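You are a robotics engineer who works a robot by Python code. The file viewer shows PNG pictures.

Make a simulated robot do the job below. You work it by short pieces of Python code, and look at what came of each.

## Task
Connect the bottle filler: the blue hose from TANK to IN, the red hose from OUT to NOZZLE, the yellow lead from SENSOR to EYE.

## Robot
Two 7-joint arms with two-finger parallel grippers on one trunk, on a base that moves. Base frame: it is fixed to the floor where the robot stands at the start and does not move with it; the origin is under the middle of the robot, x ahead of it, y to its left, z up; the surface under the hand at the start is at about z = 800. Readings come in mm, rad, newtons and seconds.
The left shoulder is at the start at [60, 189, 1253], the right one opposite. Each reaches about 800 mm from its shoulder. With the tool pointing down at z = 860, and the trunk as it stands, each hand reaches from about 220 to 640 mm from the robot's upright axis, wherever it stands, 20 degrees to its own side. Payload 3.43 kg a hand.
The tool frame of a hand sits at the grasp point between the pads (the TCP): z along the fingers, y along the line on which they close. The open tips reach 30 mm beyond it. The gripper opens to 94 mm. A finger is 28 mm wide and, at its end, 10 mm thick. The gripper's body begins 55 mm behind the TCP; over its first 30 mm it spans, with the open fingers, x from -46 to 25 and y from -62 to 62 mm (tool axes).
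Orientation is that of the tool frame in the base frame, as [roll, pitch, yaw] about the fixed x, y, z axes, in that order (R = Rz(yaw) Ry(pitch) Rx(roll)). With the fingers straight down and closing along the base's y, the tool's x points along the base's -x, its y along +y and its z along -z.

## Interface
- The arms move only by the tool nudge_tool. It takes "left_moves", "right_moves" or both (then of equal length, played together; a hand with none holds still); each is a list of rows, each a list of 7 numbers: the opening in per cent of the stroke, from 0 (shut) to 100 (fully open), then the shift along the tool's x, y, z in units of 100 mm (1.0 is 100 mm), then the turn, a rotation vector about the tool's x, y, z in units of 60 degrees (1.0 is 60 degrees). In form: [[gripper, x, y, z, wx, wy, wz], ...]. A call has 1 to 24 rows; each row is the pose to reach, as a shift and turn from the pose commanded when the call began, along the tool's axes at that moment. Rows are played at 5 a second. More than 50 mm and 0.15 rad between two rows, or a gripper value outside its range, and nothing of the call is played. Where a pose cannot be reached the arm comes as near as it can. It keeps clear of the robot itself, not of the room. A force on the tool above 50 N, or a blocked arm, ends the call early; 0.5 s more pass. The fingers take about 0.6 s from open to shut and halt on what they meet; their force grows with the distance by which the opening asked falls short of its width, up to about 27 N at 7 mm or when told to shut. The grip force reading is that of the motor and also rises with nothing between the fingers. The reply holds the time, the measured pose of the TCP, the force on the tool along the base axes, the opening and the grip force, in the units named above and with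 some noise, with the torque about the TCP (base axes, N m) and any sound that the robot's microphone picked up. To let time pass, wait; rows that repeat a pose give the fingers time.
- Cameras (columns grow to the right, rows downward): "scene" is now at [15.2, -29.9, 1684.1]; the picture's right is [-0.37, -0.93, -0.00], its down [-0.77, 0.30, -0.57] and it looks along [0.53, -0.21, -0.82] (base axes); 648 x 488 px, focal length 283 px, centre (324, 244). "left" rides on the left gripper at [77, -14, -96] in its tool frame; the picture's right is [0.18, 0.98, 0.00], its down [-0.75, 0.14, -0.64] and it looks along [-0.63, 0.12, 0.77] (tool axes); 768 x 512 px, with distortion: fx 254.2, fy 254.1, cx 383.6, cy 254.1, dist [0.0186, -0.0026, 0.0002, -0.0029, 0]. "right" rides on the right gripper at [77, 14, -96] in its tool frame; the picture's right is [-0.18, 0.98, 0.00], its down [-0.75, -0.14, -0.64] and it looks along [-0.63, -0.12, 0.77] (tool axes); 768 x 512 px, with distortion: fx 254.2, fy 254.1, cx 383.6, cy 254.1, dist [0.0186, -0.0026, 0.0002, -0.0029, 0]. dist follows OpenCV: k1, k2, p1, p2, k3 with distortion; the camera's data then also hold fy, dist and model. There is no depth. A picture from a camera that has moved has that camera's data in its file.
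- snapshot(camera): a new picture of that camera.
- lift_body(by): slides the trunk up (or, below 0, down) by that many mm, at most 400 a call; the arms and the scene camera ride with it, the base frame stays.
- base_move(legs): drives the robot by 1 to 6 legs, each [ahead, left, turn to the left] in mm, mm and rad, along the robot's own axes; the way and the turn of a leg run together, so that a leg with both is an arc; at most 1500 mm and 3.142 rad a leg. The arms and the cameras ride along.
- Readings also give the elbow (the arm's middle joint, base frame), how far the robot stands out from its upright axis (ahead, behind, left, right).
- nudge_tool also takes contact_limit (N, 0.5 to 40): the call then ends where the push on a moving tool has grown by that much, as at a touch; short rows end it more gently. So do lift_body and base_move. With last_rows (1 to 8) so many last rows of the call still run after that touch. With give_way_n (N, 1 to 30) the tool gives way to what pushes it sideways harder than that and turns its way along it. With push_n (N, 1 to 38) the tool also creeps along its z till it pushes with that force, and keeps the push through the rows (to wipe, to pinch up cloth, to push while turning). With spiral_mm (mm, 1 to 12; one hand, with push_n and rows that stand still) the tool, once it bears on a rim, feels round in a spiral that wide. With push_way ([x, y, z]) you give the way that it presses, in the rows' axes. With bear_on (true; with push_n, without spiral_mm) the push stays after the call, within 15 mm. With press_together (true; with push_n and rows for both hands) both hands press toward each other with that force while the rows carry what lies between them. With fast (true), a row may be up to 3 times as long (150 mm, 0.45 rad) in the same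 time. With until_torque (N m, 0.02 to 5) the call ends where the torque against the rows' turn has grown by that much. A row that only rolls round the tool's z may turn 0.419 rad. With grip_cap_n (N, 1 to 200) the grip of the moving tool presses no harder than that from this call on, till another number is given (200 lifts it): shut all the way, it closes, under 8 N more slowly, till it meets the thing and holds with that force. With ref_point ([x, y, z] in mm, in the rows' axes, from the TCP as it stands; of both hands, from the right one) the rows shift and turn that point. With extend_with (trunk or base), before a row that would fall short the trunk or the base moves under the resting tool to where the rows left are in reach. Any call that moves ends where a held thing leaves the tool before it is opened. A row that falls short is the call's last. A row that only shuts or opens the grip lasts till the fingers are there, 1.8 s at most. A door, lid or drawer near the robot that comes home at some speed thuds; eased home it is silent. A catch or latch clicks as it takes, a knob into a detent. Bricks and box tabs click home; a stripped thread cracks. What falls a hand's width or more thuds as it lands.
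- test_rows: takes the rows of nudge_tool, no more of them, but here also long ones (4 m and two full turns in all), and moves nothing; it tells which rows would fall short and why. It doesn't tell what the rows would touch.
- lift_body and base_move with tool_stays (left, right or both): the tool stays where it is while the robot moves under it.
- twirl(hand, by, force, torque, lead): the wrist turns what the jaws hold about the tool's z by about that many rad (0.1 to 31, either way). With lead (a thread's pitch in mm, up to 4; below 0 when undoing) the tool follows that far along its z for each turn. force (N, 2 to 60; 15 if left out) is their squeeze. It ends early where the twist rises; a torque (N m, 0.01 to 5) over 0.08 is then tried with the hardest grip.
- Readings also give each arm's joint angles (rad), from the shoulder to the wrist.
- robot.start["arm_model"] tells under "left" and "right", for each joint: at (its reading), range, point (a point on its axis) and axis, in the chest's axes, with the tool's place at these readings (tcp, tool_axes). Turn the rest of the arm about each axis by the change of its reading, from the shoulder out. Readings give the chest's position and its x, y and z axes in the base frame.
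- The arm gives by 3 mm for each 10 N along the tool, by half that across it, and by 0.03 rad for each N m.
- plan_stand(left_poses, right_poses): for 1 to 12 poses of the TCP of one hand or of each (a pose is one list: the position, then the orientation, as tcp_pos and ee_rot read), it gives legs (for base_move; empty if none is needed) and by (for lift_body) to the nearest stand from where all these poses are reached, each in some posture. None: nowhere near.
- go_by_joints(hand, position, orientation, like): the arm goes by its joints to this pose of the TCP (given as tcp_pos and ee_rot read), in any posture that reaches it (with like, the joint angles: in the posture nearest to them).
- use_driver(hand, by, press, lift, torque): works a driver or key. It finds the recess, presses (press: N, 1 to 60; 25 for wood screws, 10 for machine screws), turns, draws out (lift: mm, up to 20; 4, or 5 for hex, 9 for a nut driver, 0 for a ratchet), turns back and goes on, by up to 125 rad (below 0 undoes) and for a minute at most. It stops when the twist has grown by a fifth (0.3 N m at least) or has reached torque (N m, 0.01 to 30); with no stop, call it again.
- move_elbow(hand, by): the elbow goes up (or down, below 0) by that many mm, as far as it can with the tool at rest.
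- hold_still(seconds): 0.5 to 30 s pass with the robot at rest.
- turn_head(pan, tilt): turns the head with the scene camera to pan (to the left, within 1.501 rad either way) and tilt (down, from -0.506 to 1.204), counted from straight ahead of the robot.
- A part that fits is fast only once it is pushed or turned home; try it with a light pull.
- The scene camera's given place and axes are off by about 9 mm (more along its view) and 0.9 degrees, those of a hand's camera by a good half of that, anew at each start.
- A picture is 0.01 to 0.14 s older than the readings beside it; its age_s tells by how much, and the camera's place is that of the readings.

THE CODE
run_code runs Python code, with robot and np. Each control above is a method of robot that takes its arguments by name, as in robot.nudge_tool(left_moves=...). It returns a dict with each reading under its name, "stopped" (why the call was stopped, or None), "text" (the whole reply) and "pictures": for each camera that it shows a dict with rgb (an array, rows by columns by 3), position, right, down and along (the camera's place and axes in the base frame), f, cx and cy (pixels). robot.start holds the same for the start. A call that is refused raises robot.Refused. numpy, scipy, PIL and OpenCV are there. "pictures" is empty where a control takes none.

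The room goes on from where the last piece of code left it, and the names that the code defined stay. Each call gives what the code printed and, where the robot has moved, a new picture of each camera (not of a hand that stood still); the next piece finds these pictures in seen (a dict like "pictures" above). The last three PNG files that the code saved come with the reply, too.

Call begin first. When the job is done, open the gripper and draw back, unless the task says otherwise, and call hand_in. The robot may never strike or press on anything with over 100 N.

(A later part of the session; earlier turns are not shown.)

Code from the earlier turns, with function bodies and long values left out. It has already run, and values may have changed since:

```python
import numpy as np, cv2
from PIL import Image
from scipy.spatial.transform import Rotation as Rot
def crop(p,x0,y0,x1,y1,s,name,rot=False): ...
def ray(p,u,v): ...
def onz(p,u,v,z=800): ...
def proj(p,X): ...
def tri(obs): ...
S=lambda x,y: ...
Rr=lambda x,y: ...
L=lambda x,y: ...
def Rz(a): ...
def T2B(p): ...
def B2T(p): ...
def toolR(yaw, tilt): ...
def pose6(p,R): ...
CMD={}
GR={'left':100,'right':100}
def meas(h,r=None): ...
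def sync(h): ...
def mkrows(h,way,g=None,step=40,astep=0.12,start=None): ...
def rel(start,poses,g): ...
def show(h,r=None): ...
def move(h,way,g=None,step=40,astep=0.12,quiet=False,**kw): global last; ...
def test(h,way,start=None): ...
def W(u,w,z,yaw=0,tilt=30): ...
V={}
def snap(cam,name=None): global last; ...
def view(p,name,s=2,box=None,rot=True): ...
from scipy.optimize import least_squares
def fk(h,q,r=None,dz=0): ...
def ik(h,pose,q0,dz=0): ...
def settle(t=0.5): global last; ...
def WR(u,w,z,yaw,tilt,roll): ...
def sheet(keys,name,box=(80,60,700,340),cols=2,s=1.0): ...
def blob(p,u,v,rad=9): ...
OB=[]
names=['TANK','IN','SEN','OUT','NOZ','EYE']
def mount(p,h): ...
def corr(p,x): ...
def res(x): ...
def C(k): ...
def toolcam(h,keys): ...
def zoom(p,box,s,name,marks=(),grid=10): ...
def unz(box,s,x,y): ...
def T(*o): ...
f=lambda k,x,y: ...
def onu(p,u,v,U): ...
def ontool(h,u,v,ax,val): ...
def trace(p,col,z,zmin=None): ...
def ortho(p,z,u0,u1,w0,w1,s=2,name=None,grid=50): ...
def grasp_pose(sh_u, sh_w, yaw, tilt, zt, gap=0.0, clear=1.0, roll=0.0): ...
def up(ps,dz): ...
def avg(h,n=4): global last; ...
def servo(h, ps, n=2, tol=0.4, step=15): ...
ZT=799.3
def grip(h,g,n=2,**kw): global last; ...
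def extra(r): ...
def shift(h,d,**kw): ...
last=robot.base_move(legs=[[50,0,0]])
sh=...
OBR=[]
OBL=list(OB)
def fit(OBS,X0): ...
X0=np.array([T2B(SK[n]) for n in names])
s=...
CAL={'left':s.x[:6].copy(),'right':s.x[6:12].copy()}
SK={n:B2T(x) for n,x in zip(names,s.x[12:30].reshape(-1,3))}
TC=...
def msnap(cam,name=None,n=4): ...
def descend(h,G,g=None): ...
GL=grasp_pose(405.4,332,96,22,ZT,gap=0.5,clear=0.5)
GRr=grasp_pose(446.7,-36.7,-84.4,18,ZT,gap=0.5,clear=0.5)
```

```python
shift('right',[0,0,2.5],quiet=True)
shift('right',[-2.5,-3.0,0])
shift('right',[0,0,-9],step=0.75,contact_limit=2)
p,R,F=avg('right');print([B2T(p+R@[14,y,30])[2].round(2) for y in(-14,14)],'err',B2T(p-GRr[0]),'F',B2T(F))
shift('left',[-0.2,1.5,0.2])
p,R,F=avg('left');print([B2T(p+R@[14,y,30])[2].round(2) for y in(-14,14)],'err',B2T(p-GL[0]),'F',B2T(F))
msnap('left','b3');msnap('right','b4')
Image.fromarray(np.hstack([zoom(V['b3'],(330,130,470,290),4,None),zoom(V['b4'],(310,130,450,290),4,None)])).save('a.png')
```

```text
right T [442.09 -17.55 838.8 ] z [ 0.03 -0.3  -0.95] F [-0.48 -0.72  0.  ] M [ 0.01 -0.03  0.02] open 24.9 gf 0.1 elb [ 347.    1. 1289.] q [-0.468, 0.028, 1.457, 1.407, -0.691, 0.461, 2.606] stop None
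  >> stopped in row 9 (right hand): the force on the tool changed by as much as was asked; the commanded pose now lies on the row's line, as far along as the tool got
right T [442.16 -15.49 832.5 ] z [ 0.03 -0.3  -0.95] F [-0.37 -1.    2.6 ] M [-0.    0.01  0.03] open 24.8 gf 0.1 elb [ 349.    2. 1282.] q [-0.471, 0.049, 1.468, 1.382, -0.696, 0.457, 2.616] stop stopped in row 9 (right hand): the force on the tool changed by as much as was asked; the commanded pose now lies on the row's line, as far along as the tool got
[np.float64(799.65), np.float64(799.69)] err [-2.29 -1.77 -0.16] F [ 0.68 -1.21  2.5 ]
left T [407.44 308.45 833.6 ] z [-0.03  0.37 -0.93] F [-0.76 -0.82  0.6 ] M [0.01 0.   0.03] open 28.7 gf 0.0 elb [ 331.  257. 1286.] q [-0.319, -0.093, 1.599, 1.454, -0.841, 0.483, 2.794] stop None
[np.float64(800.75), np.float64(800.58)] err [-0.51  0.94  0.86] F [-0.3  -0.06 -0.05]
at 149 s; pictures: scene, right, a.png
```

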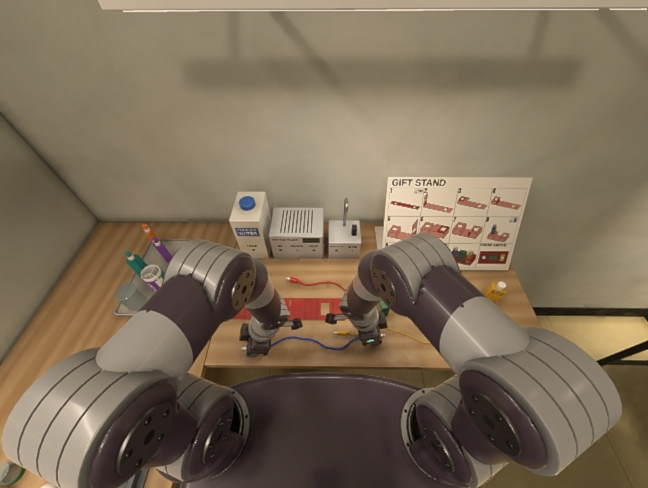

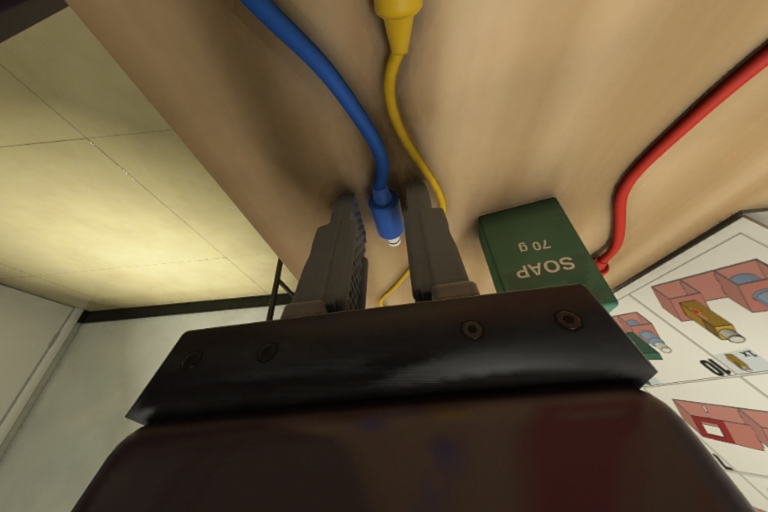

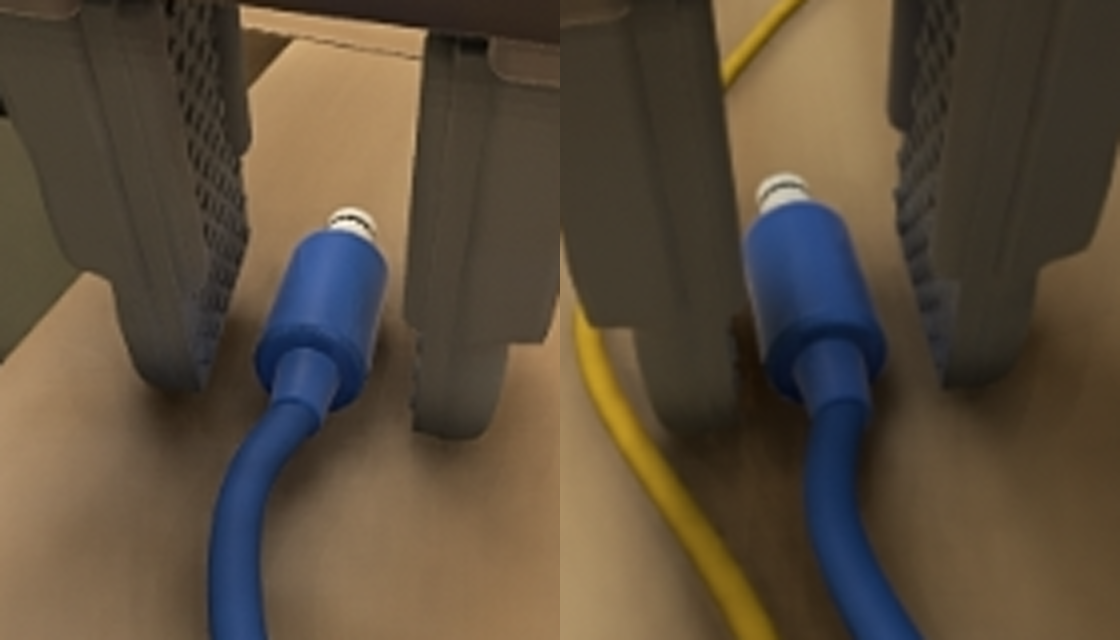

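```python
ZT=799.6
def trim(h,ps,tol=0.5,n=5,gain=0.8,axes=(1,1,1)):
    for i in range(n+1):
        p,R,F=avg(h,3);e=B2T(ps[0]-p)*np.array(axes)
        if np.abs(e).max()<tol or i==n: break
        if np.linalg.norm(e)>6: print('large',e);break
        shift(h,e*gain,quiet=True)
    print(h,'trim',i,'err',B2T(p-ps[0]),'rot',np.degrees(B2T(Rot.from_matrix(R@ps[1].T).as_rotvec())),'F',B2T(F));return p,R
GL=grasp_pose(405.4,332,96,22,ZT,gap=0.7,clear=0.6)
GRr=grasp_pose(445.7,-36.7,-84.4,18,ZT,gap=0.7,clear=0.6)
trim('left',GL,tol=0.6);trim('right',GRr,tol=0.6)
msnap('left','b3');msnap('right','b4')
grip('left',0,n=4);grip('right',0,n=4)
msnap('left','b5');msnap('right','b6')
def plugpts(S,d,kind='hose'):
    d=np.array(d,float);d/=np.linalg.norm(d);a=np.cross(d,[0.3,0.2,1]);a/=np.linalg.norm(a);b=np.cross(d,a)
    th=np.linspace(0,2*np.pi,28,endpoint=False);out=[]
    for s_,r_ in DIM[kind]: out+=[S+d*s_+r_*(a*np.cos(t)+b*np.sin(t)) for t in th]
    return np.array(out)
DIM={'hose':[(0,7.5),(-25,7.5),(10.5,4),(15,3),(-34,3.5)]}
def overlay(p,S,d,box,s,kind='hose'):
    return zoom(p,box,s,None,[tuple(m) for m in proj(p,plugpts(S,d,kind))])
dL=T2B(Rz(np.radians(96))@[1,0,0]);dR=T2B(Rz(np.radians(-84.4))@[1,0,0])
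SL=T2B([405.4,332,ZT+7.5]);SR=T2B([446.7,-36.7,ZT+7.5])
bl=(360,170,420,250);br=(355,170,415,255)
Image.fromarray(np.hstack([overlay(C('b3'),SL,dL,bl,10),zoom(V['b5'],bl,10,None)])).save('a.png')
Image.fromarray(np.hstack([overlay(C('b4'),SR,dR,br,10),zoom(V['b6'],br,10,None)])).save('b.png')
```

```text
left trim 4 err [-0.   -0.33 -0.16] rot [-0.02 -0.3  -0.  ] F [-0.9  -1.84  1.77]
right trim 1 err [ 0.33  0.57 -0.36] rot [ 0.36 -0.05 -0.06] F [ 0.02 -0.24  1.03]
left T [407.45 306.75 833.1 ] z [-0.04  0.37 -0.93] F [-1.06 -0.3   1.3 ] M [-0.03  0.04  0.03] open 14.6 gf 26.8 elb [ 333.  256. 1283.] q [-0.318, -0.086, 1.595, 1.452, -0.834, 0.482, 2.787] stop None
right T [443.76 -12.95 832.6 ] z [ 0.03 -0.3  -0.95] F [-0.25 -0.74  0.8 ] M [ 0.05  0.02 -0.03] open 14.6 gf 26.9 elb [ 347.    1. 1282.] q [-0.476, 0.054, 1.463, 1.379, -0.695, 0.457, 2.611] stop None
at 173 s; pictures: scene, right, left, a.png, b.png
```

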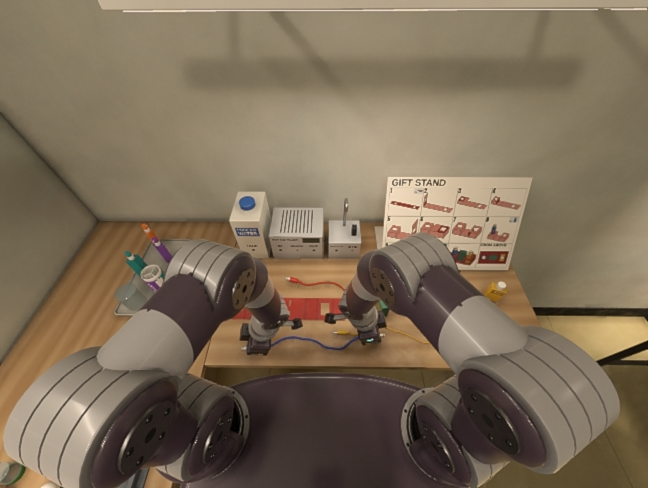

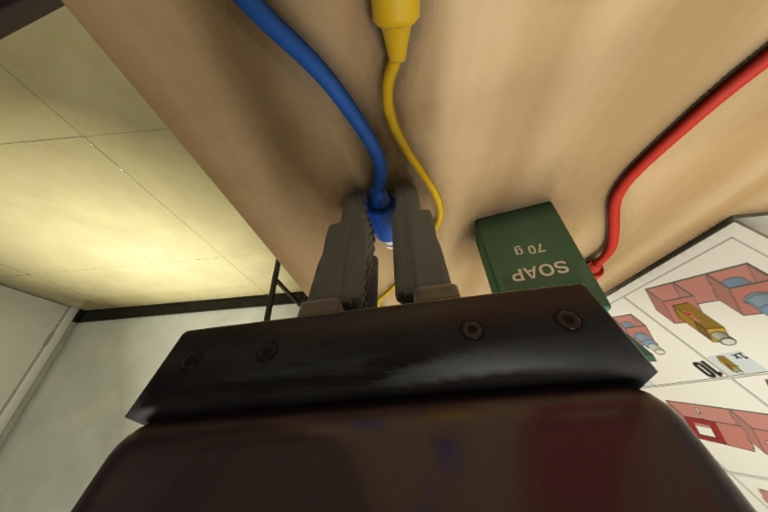

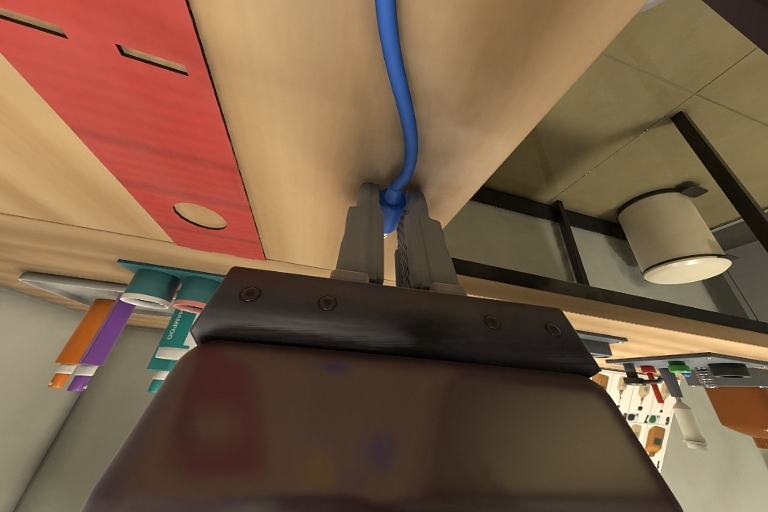

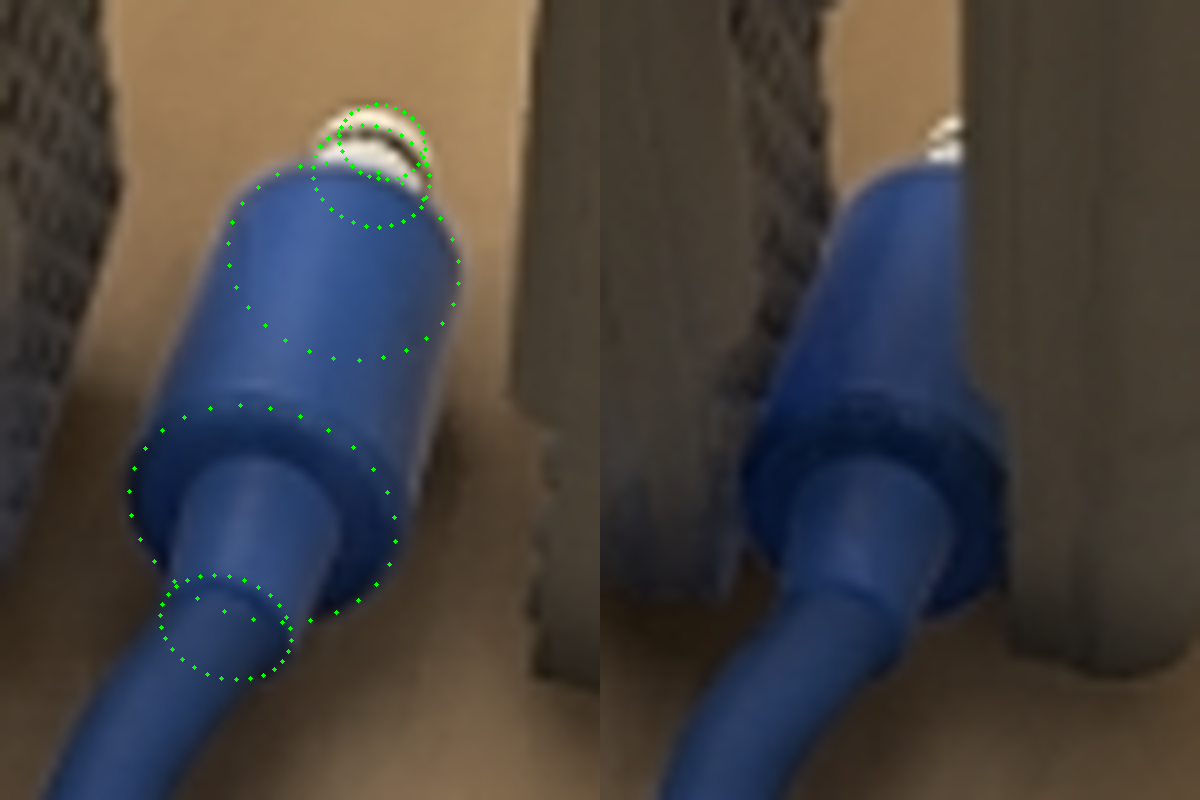

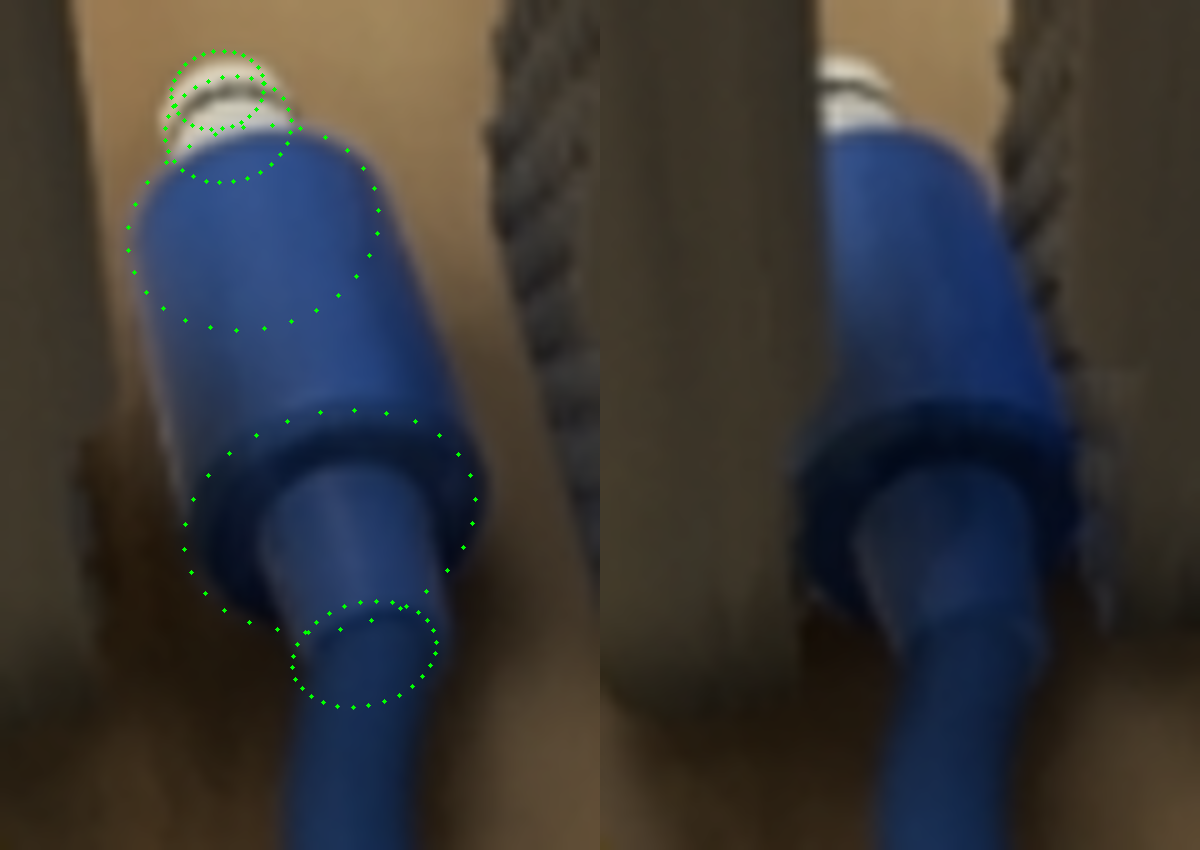

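```python
HOLD={}
def sethold(h,k,S,d):
    p,R=V[k]['L' if h=='left' else 'R']
    s_=R.T@(S-p);d_=R.T@d;print(h,'in tool',s_,d_)
    s_[1]=0;d_[1]=0;d_/=np.linalg.norm(d_);HOLD[h]=(s_,d_)
sethold('left','b5',SL,dL);sethold('right','b6',SR,dR)
def move2(wl,wr,step=20,astep=0.09,**kw):
    global last
    pl=[];pr=[];a=CMD['left'];b=CMD['right']
    def interp(s,e,n):
        rv=Rot.from_matrix(s[1].T@e[1]).as_rotvec()
        return [(s[0]+(e[0]-s[0])*i/n,s[1]@Rot.from_rotvec(rv*i/n).as_matrix()) for i in range(1,n+1)]
    for l,r in zip(wl,wr):
        n=max(len(mkrows('left',[l],step=step,astep=astep,start=a)),len(mkrows('right',[r],step=step,astep=astep,start=b)))
        pl+=interp(a,l,n);pr+=interp(b,r,n);a,b=l,r
    while pl:
        cl,pl=pl[:24],pl[24:];cr,pr=pr[:24],pr[24:]
        last=robot.nudge_tool(left_moves=rel(CMD['left'],cl,GR['left']),right_moves=rel(CMD['right'],cr,GR['right']),**kw);extra(last)
        CMD['left']=cl[-1];CMD['right']=cr[-1]
        off=[np.linalg.norm(meas(h)[0]-CMD[h][0]) for h in('left','right')]
        if last['stopped'] or max(off)>6:
            print('OFF',off);sync('left');sync('right');break
    show('left');show('right')
def test2(wl,wr):
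    print(robot.test_rows(left_moves=rel(CMD['left'],wl,GR['left']),right_moves=rel(CMD['right'],wr,GR['right']))['text'])
wl=[W(408,304,900,94,22),W(415,310,950,80,22),W(480,330,950,45,22)]
wr=[W(444,-8,900,-84,18),W(444,10,950,-75,18),W(485,60,950,-40,18)]
test2(wl+[W(630,358,900,0,22)],wr+[W(590,135,910,-15,18)])
move2(wl,wr,step=15)
```

```text
left in tool [-13.78  -0.53  33.58] [-0.93 -0.    0.37]
right in tool [-15.1    0.43  31.54] [-0.95 -0.01  0.3 ]
every row is in reach
left T [480.14 331.1  950.6 ] z [ 0.26  0.26 -0.93] F [ 0.63  0.88 -0.6 ] M [-0.01  0.02 -0.03] open 14.6 gf 26.7 elb [ 296.  290. 1379.] q [-0.11, -0.281, 1.145, 1.897, -1.147, 0.323, 1.984] stop None
right T [485.4  61.3 951.7] z [ 0.24 -0.2  -0.95] F [-0.37 -0.14 -0.2 ] M [0.01 0.   0.01] open 14.5 gf 26.8 elb [ 304.    2. 1364.] q [-0.637, -0.131, 1.131, 1.621, -0.637, 0.536, 1.894] stop None
at 177 s; pictures: scene, right, left
```

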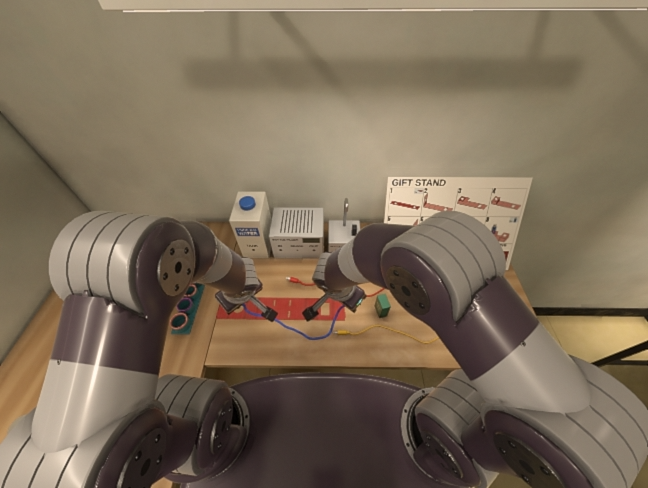

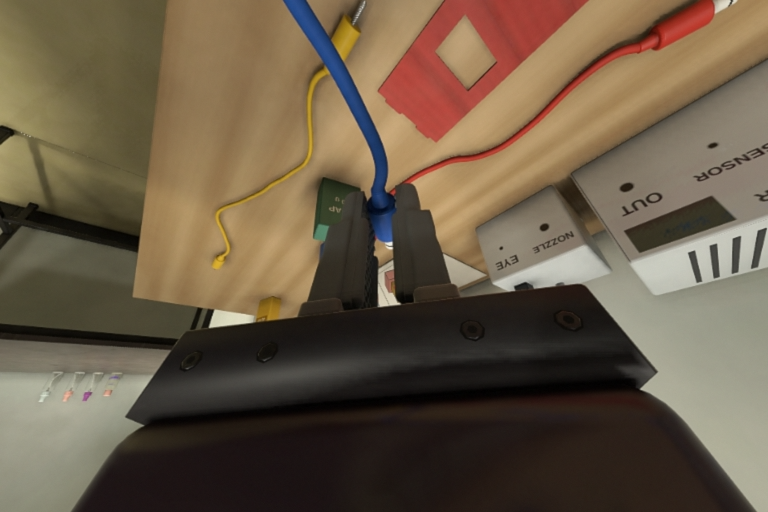

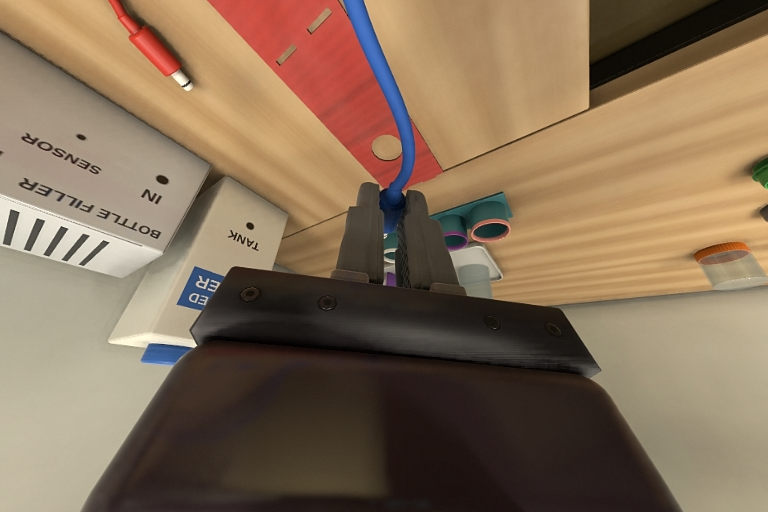

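```python
AY=0.26
AX=T2B(Rz(np.radians(AY))@[1,0,0])
def inpose(h,n,back,off=(0,0)):
    # pose that puts the plug's shoulder 'back' mm before socket n, on its axis
    s_,d_=HOLD[h];y=np.cross([0,0,1.],AX)
    A=np.stack([AX,y,np.cross(AX,y)],1);yt=np.array([0,1.,0]);B=np.stack([d_,yt,np.cross(d_,yt)],1)
    R=A@B.T
    return T2B(SK[n]+[0,off[0],off[1]])-AX*back-R@s_,R
PL=inpose('left','TANK',32);print(B2T(PL[0]),B2T(PL[1][:,2]))
wl=[W(590,355,930,10,22),up(inpose('left','TANK',45),15),PL];wr=[W(570,130,935,-15,18),W(630,165,915,-5,18),W(640,170,905,0,18)]
test2(wl,wr)
move2(wl,wr,step=15)
msnap('left','i1');msnap('right','i2')
def held(h,k):
    p,R=V[k]['L' if h=='left' else 'R'];s_,d_=HOLD[h];return p+R@s_,R@d_
S_,d_=held('left','i1');print('shoulder',B2T(S_),'dir',B2T(d_),'tip',B2T(S_+15*d_)-SK['TANK'])
def around(p,X,hw,hh):
    u,v=proj(p,X)[0];u=int(np.clip(u,hw,768-hw));v=int(np.clip(v,hh,512-hh));return (u-hw,v-hh,u+hw,v+hh)
def check(h,n,kl,ko,kind='hose'):
    S_,d_=held(h,kl);print('shoulder-socket',B2T(S_)-SK[n],'dir',B2T(d_)*57.3)
    p=C(kl);bx=around(p,S_,30,45)
    m=[tuple(x) for x in proj(p,plugpts(S_,d_,kind))]+[(*x,(255,0,0)) for x in proj(p,[T2B(SK[n]+[0,4.5*np.cos(t),4.5*np.sin(t)]) for t in np.linspace(0,6.28,16)])]
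    Image.fromarray(np.hstack([zoom(p,bx,9,None,m),zoom(p,bx,9,None)])).save('a.png')
    if ko:
        p=C(ko);bx=around(p,S_,60,35)
        m=[tuple(x) for x in proj(p,plugpts(S_,d_,kind))]+[(*x,(255,0,0)) for x in proj(p,[T2B(SK[n]+[0,4.5*np.cos(t),4.5*np.sin(t)]) for t in np.linspace(0,6.28,16)])]
        Image.fromarray(np.vstack([zoom(p,bx,8,None,m),zoom(p,bx,8,None)])).save('b.png')
check('left','TANK','i1','i2')
```

```text
[654.99 357.8  874.82] [ 0.37  0.   -0.93]
every row is in reach
left T [656.15 358.53 875.6 ] z [ 0.37  0.   -0.93] F [-0.24 -0.2  -0.4 ] M [ 0.03 -0.01  0.07] open 14.6 gf 27.2 elb [ 448.  337. 1307.] q [0.138, 0.634, 0.55, 1.585, -1.489, -0.052, 1.363] stop None
right T [640.11 171.06 905.1 ] z [ 0.31  0.   -0.95] F [ 0.54 -0.86  0.1 ] M [ 0.04  0.04 -0.05] open 14.5 gf 26.9 elb [ 409.   60. 1289.] q [-0.572, 0.586, 0.728, 1.145, -0.41, 0.443, 0.932] stop None
shoulder [681.21 358.66 849.42] dir [ 1.    0.01 -0.  ] tip [-16.11   0.76   0.56]
shoulder-socket [-31.11   0.6    0.61] dir [57.3   0.6  -0.17]
at 185 s; pictures: scene, right, left, a.png, b.png
```

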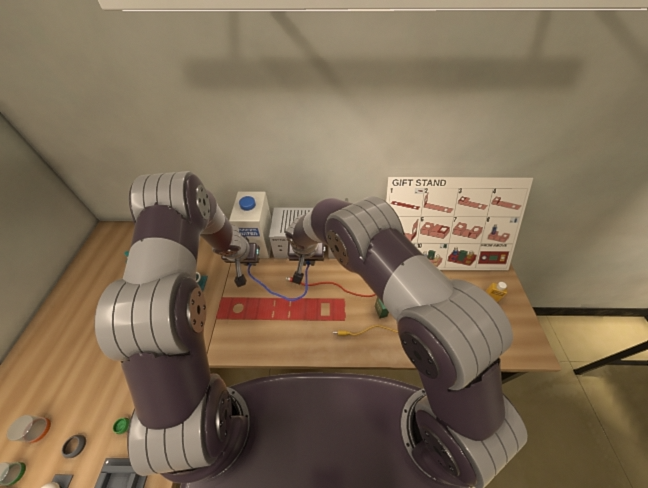

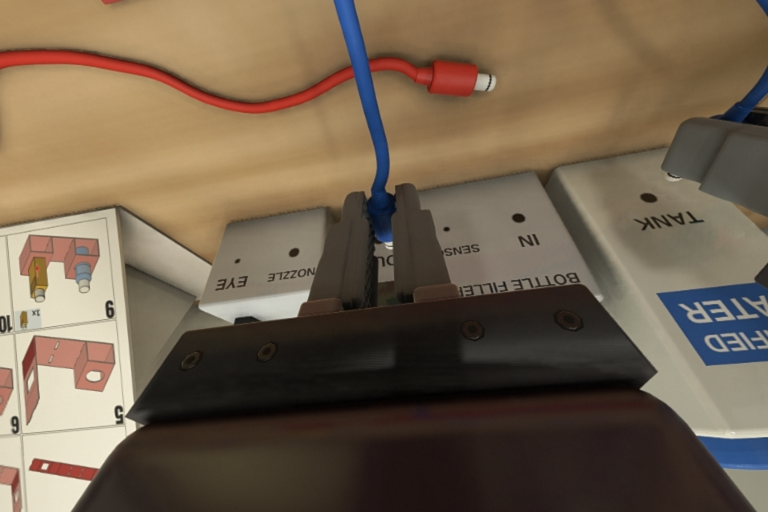

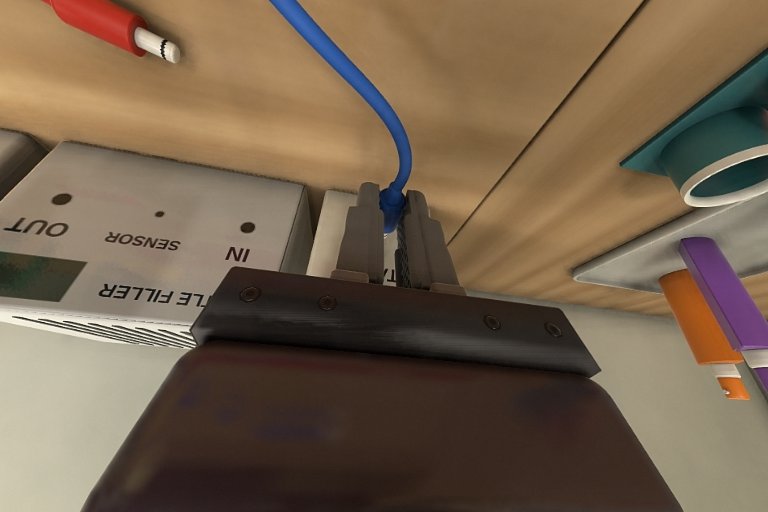

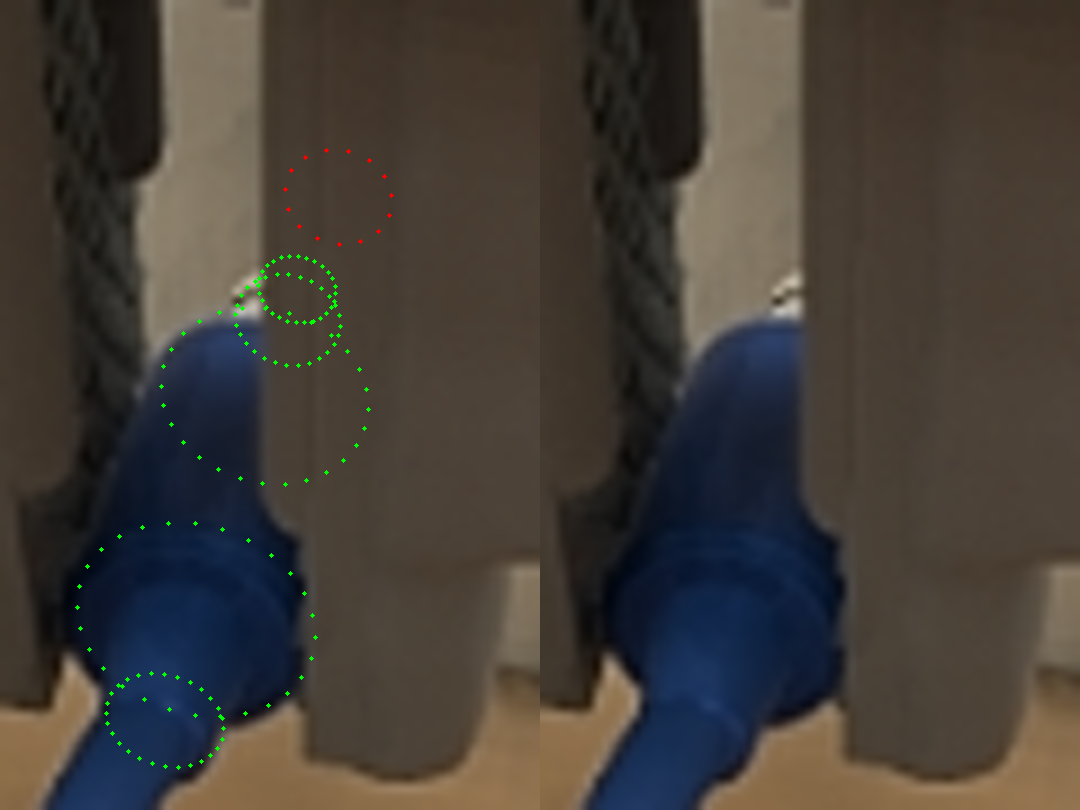

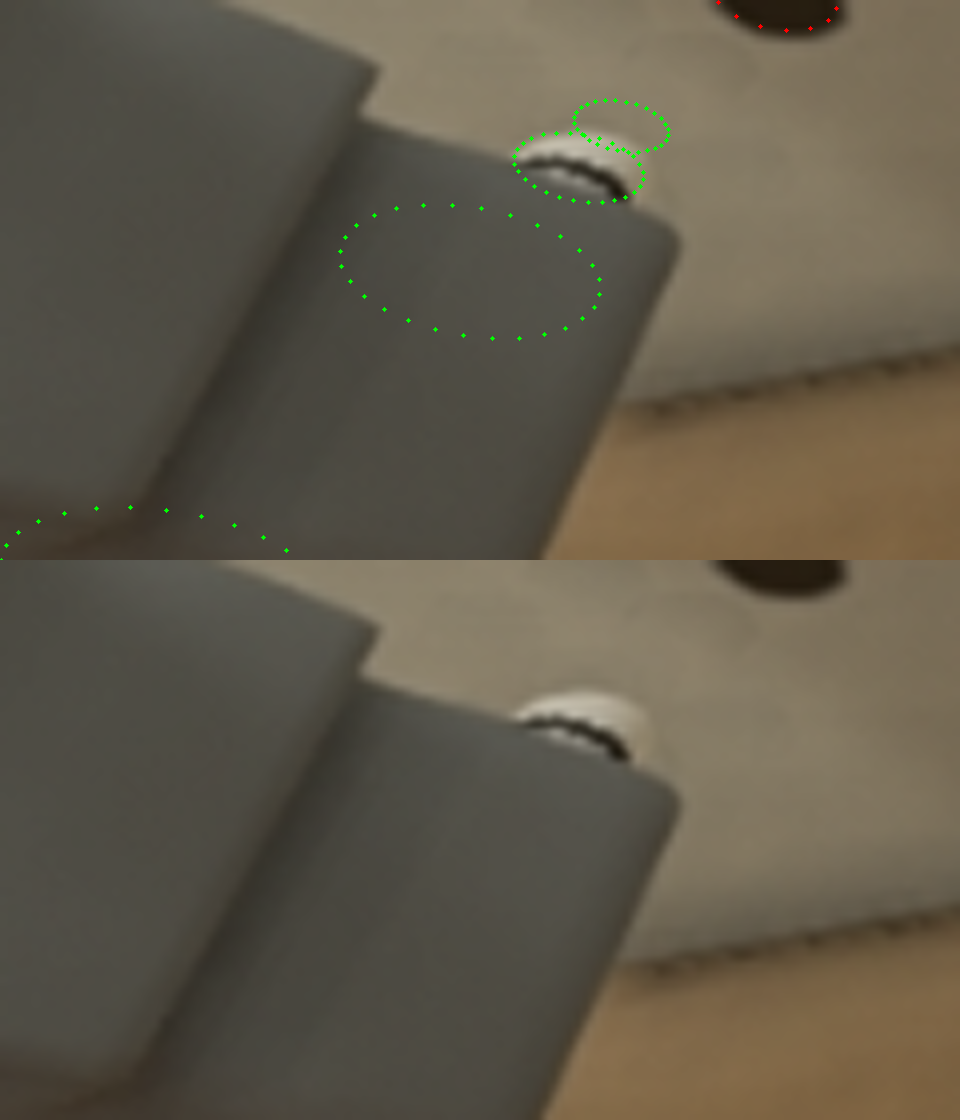

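```python
def tov(h,k,box,s=10,kind='hose',hold=None):
    s_,d_=hold or HOLD[h]
    return zoom(V[k],box,s,None,[tuple(m) for m in proj(TC[h],plugpts(s_,d_,kind))])
Image.fromarray(np.hstack([tov('left','b5',(372,175,412,245),11),tov('left','i1',(372,175,412,245),11),zoom(V['i1'],(372,175,412,245),11,None)])).save('a.png')
for k in ('b1','b3','b5','i1'): print(k,mount(C(k),'left')[0])
for k in ('b2','b4','b6','i2'): print(k,mount(C(k),'right')[0])
for k,ns in (('i1',['IN','SEN','OUT']),('i2',['TANK','IN','NOZ','EYE'])):
    for n in ns:
        uv=proj(C(k),T2B(SK[n]))[0];b=blob(V[k],*uv,rad=13 if n in('OUT','TANK') else 9);print(k,n,np.array(b[:2])-uv)
p=C('i2');bx=(630,130,740,215)
S_,d_=held('left','i1');t_,R_=V['i1']['L']
m=[tuple(x) for x in proj(p,plugpts(S_,d_))]+[(*x,(255,0,0)) for x in proj(p,[t_+R_@[x,y,30] for x in np.linspace(-14,14,8) for y in (-7.3,-17.3)])]
zoom(p,bx,10,'b.png',m)
```

```text
b1 [  75.19  -18.6  -103.31]
b3 [  74.71  -18.05 -102.81]
b5 [  74.69  -17.95 -102.82]
i1 [  75.92  -16.56 -103.21]
b2 [ 72.64  13.95 -90.16]
b4 [ 70.5   12.55 -91.7 ]
b6 [ 70.64  12.74 -91.33]
i2 [ 70.16  13.33 -91.12]
i1 IN [-0.46  0.33]
i1 SEN [-0.53  0.31]
i1 OUT [-0.85  0.3 ]
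i2 TANK [-0.51 -0.74]
i2 IN [ 0.52 -0.67]
i2 NOZ [ 1.47 -0.67]
i2 EYE [ 1.71 -0.69]
at 185 s; pictures: a.png, b.png
```

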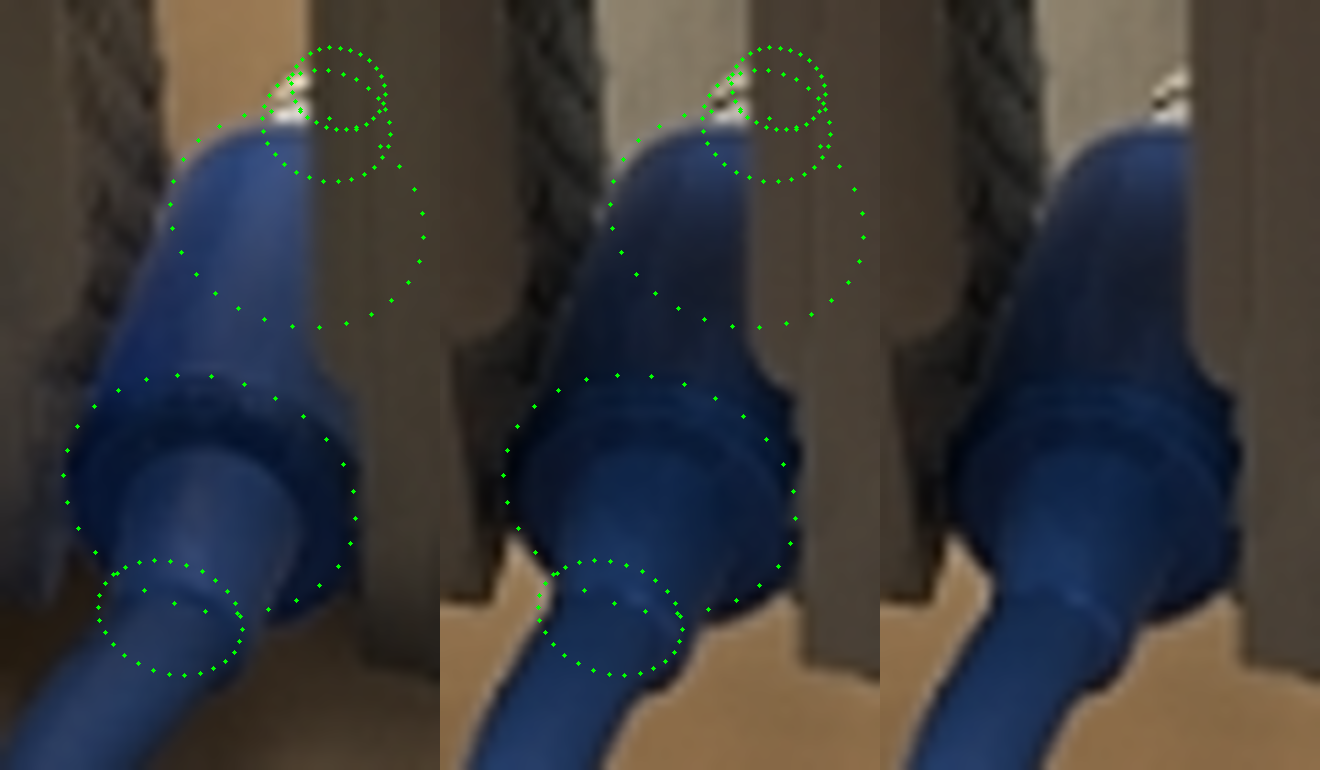

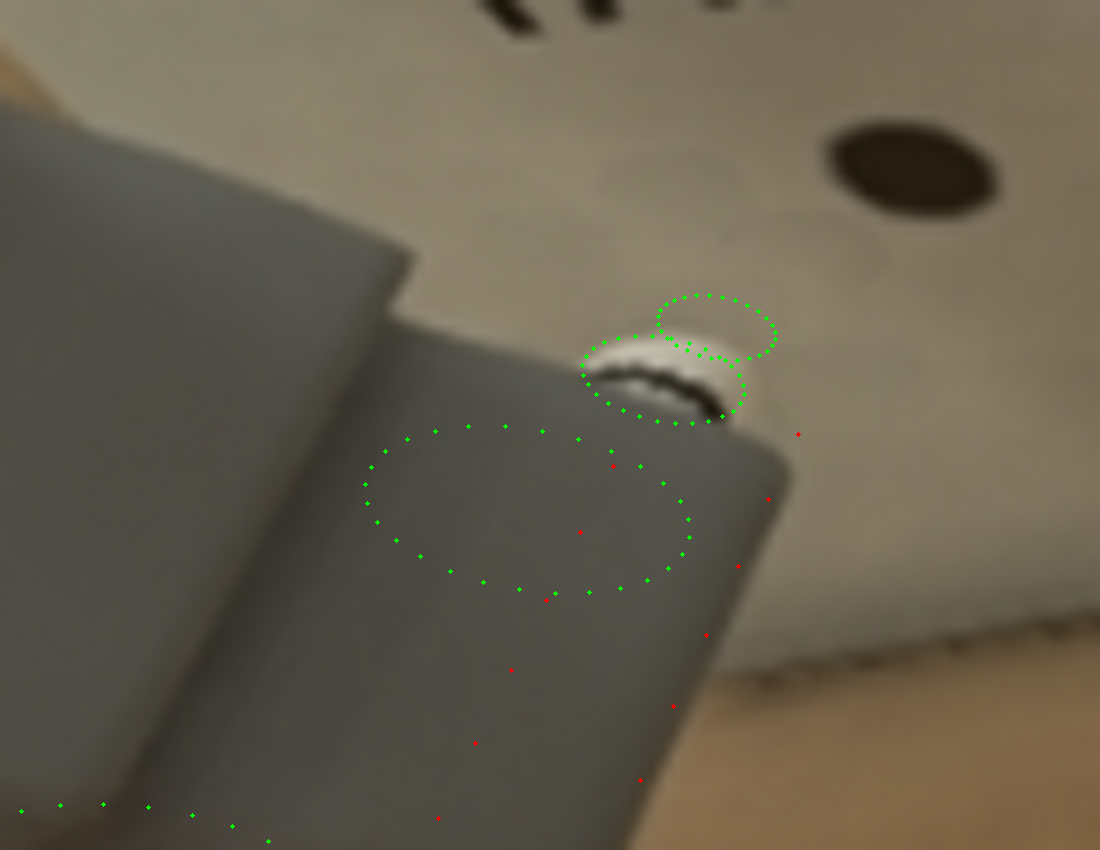

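```python
HOLD['left']=(HOLD['left'][0]+[0.7,0.2,0],HOLD['left'][1])
def state(h,n,k=3,F0=None):
    p,R,F=avg(h,k);s_,d_=HOLD[h];S_=p+R@s_
    e=Rz(-np.radians(AY))@(B2T(S_)-SK[n]);print(h,'shoulder-socket',e,'dir',(B2T(R@d_)*57.3)[1:],'F',B2T(F)-(0 if F0 is None else F0),'open',last[h+'_opening']);return e,B2T(F)
def align(h,n,back,tol=0.35,it=5):
    move(h,[inpose(h,n,back+3)],step=5,quiet=True)
    for i in range(it):
        e,F=state(h,n,4)
        if max(abs(e[1]),abs(e[2]))<tol: break
        shift(h,[0.6 if e[0]<-back else 0,-e[1]*.8,-e[2]*.8],quiet=True)
    return e,F
e,F0=align('left','TANK',18)
shift('left',[-e[0]-8,0,0],step=1,contact_limit=4)
e,F=state('left','TANK',F0=F0)
msnap('left','i1');msnap('right','i2');zoom(V['i2'],(610,130,740,225),9,'b.png');tov('left','i1',(372,175,412,245),11);
```

```text
left shoulder-socket [-20.68   0.74   1.75] dir [ 0.6  -0.17] F [ 0.02  0.09 -0.3 ] open 14.6
left shoulder-socket [-19.94   0.48  -0.95] dir [ 0.6  -0.17] F [-0.22  0.29 -0.35] open 14.6
left shoulder-socket [-19.82  -0.12   1.55] dir [ 0.6  -0.17] F [-0.07  0.11 -0.1 ] open 14.6
left shoulder-socket [-19.66  -0.54  -1.05] dir [ 0.6  -0.17] F [-0.07  0.05  0.02] open 14.6
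left shoulder-socket [-17.9    0.45  -1.03] dir [ 0.6  -0.17] F [ 0.02 -0.05 -0.28] open 14.6
left T [678.13 358.15 876.1 ] z [ 0.37 -0.   -0.93] F [-2.08 -0.15 -0.3 ] M [-0.06  0.07 -0.05] open 14.6 gf 26.9 elb [ 468.  337. 1307.] q [0.129, 0.89, 0.117, 1.756, -1.587, -0.052, 1.466] stop None
left shoulder-socket [-9.59  0.37  0.92] dir [ 0.36 -0.23] F [-2.99 -1.34  1.41] open 14.6
at 207 s; pictures: scene, left, b.png
```

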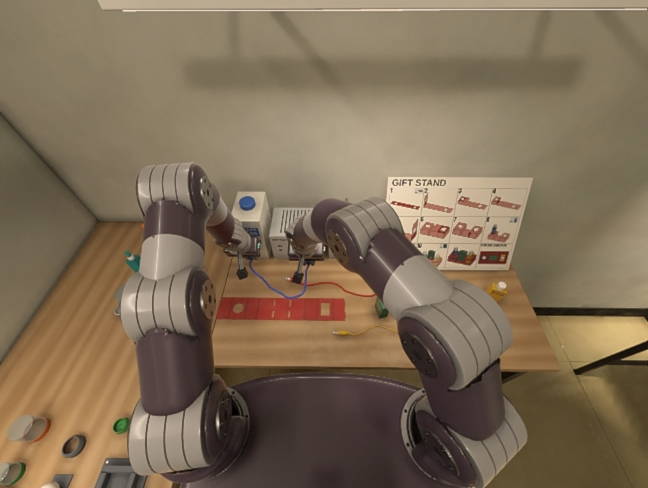

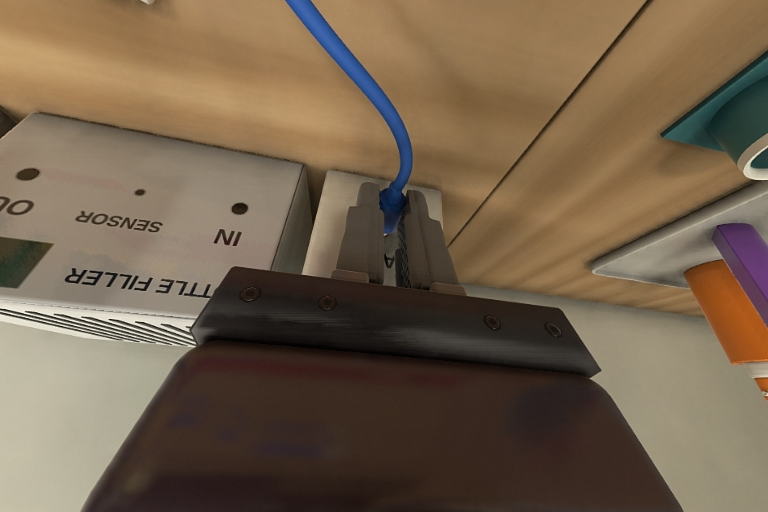

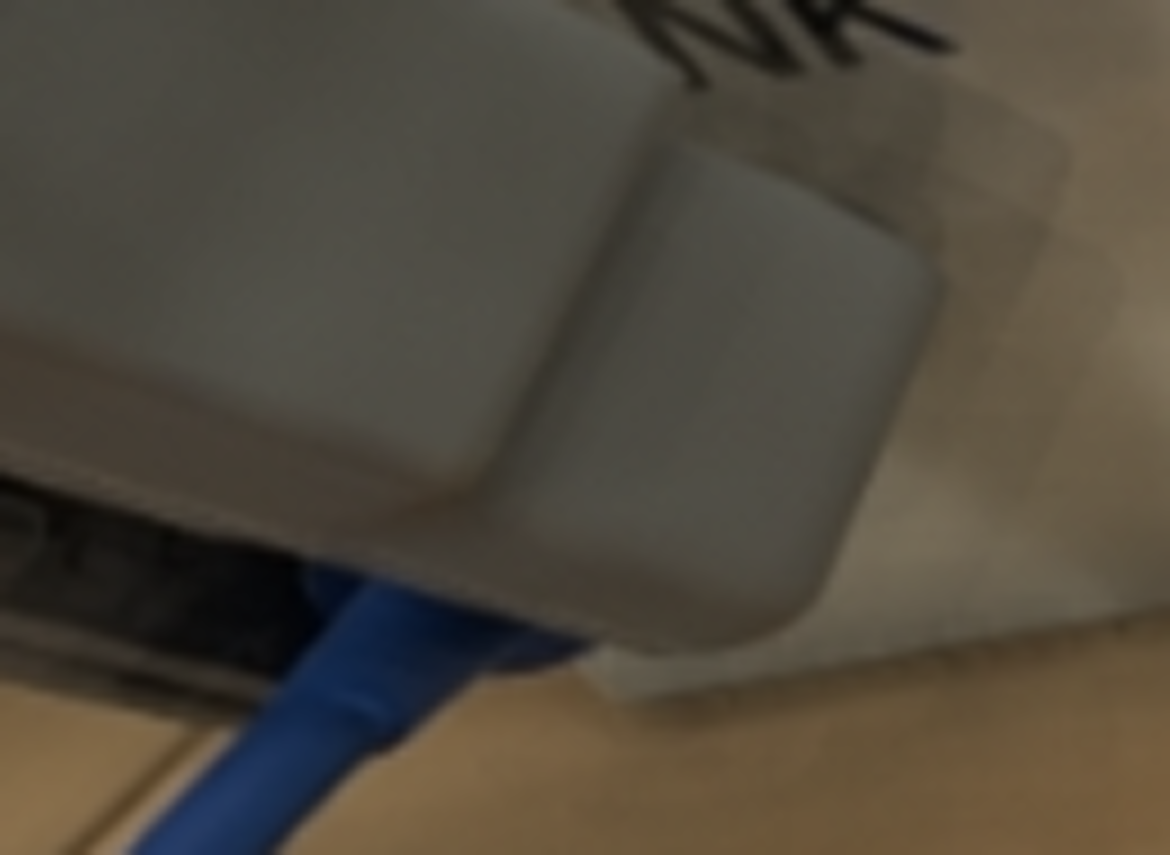

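```python
def pushsteps(h,n,F0,nmax,dx=1.5,fmax=18,stop_at=0.5):
    for i in range(nmax):
        shift(h,[dx,dx*np.sin(np.radians(AY)),0],step=0.75,quiet=True)
        e,F=state(h,n,2,F0)
        if -(F-F0)[0]>fmax or e[0]>stop_at or np.abs(F-F0)[1:].max()>10: break
    return e,F
e,F=pushsteps('left','TANK',F0,7,fmax=16)
msnap('left','i3',2);msnap('right','i4',2)
Image.fromarray(np.hstack([zoom(V['i1'],(300,160,470,280),4,None),zoom(V['i3'],(300,160,470,280),4,None)])).save('a.png')
Image.fromarray(np.hstack([zoom(V['i2'],(540,110,760,300),3,None),zoom(V['i4'],(540,110,760,300),3,None)])).save('b.png')
```

```text
left shoulder-socket [-9.08 -0.92  0.17] dir [ 0.36 -0.34] F [-4.46 -1.22  1.77] open 14.6
left shoulder-socket [-8.57 -0.89  0.25] dir [ 0.38 -0.4 ] F [-5.15 -0.95 -0.78] open 14.6
left shoulder-socket [-5.44  0.07 -0.68] dir [ 0.42 -0.46] F [-4.2  -1.34  1.73] open 14.6
left shoulder-socket [-5.85  0.12 -0.48] dir [ 0.52 -0.46] F [-6.51  0.78  1.67] open 14.6
OFF 4.19929241178384 0.009576589496510857
left shoulder-socket [-5.47  0.12 -0.38] dir [ 0.3  -0.46] F [-7.19 -1.09  0.23] open 14.6
left shoulder-socket [-4.27  0.67 -0.1 ] dir [ 0.56 -0.29] F [-9.36 -1.01  2.27] open 14.6
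left shoulder-socket [-5.38 -0.07 -0.  ] dir [ 0.56 -0.29] F [-11.46  -0.69   3.62] open 14.6
at 221 s; pictures: scene, left, a.png, b.png
```

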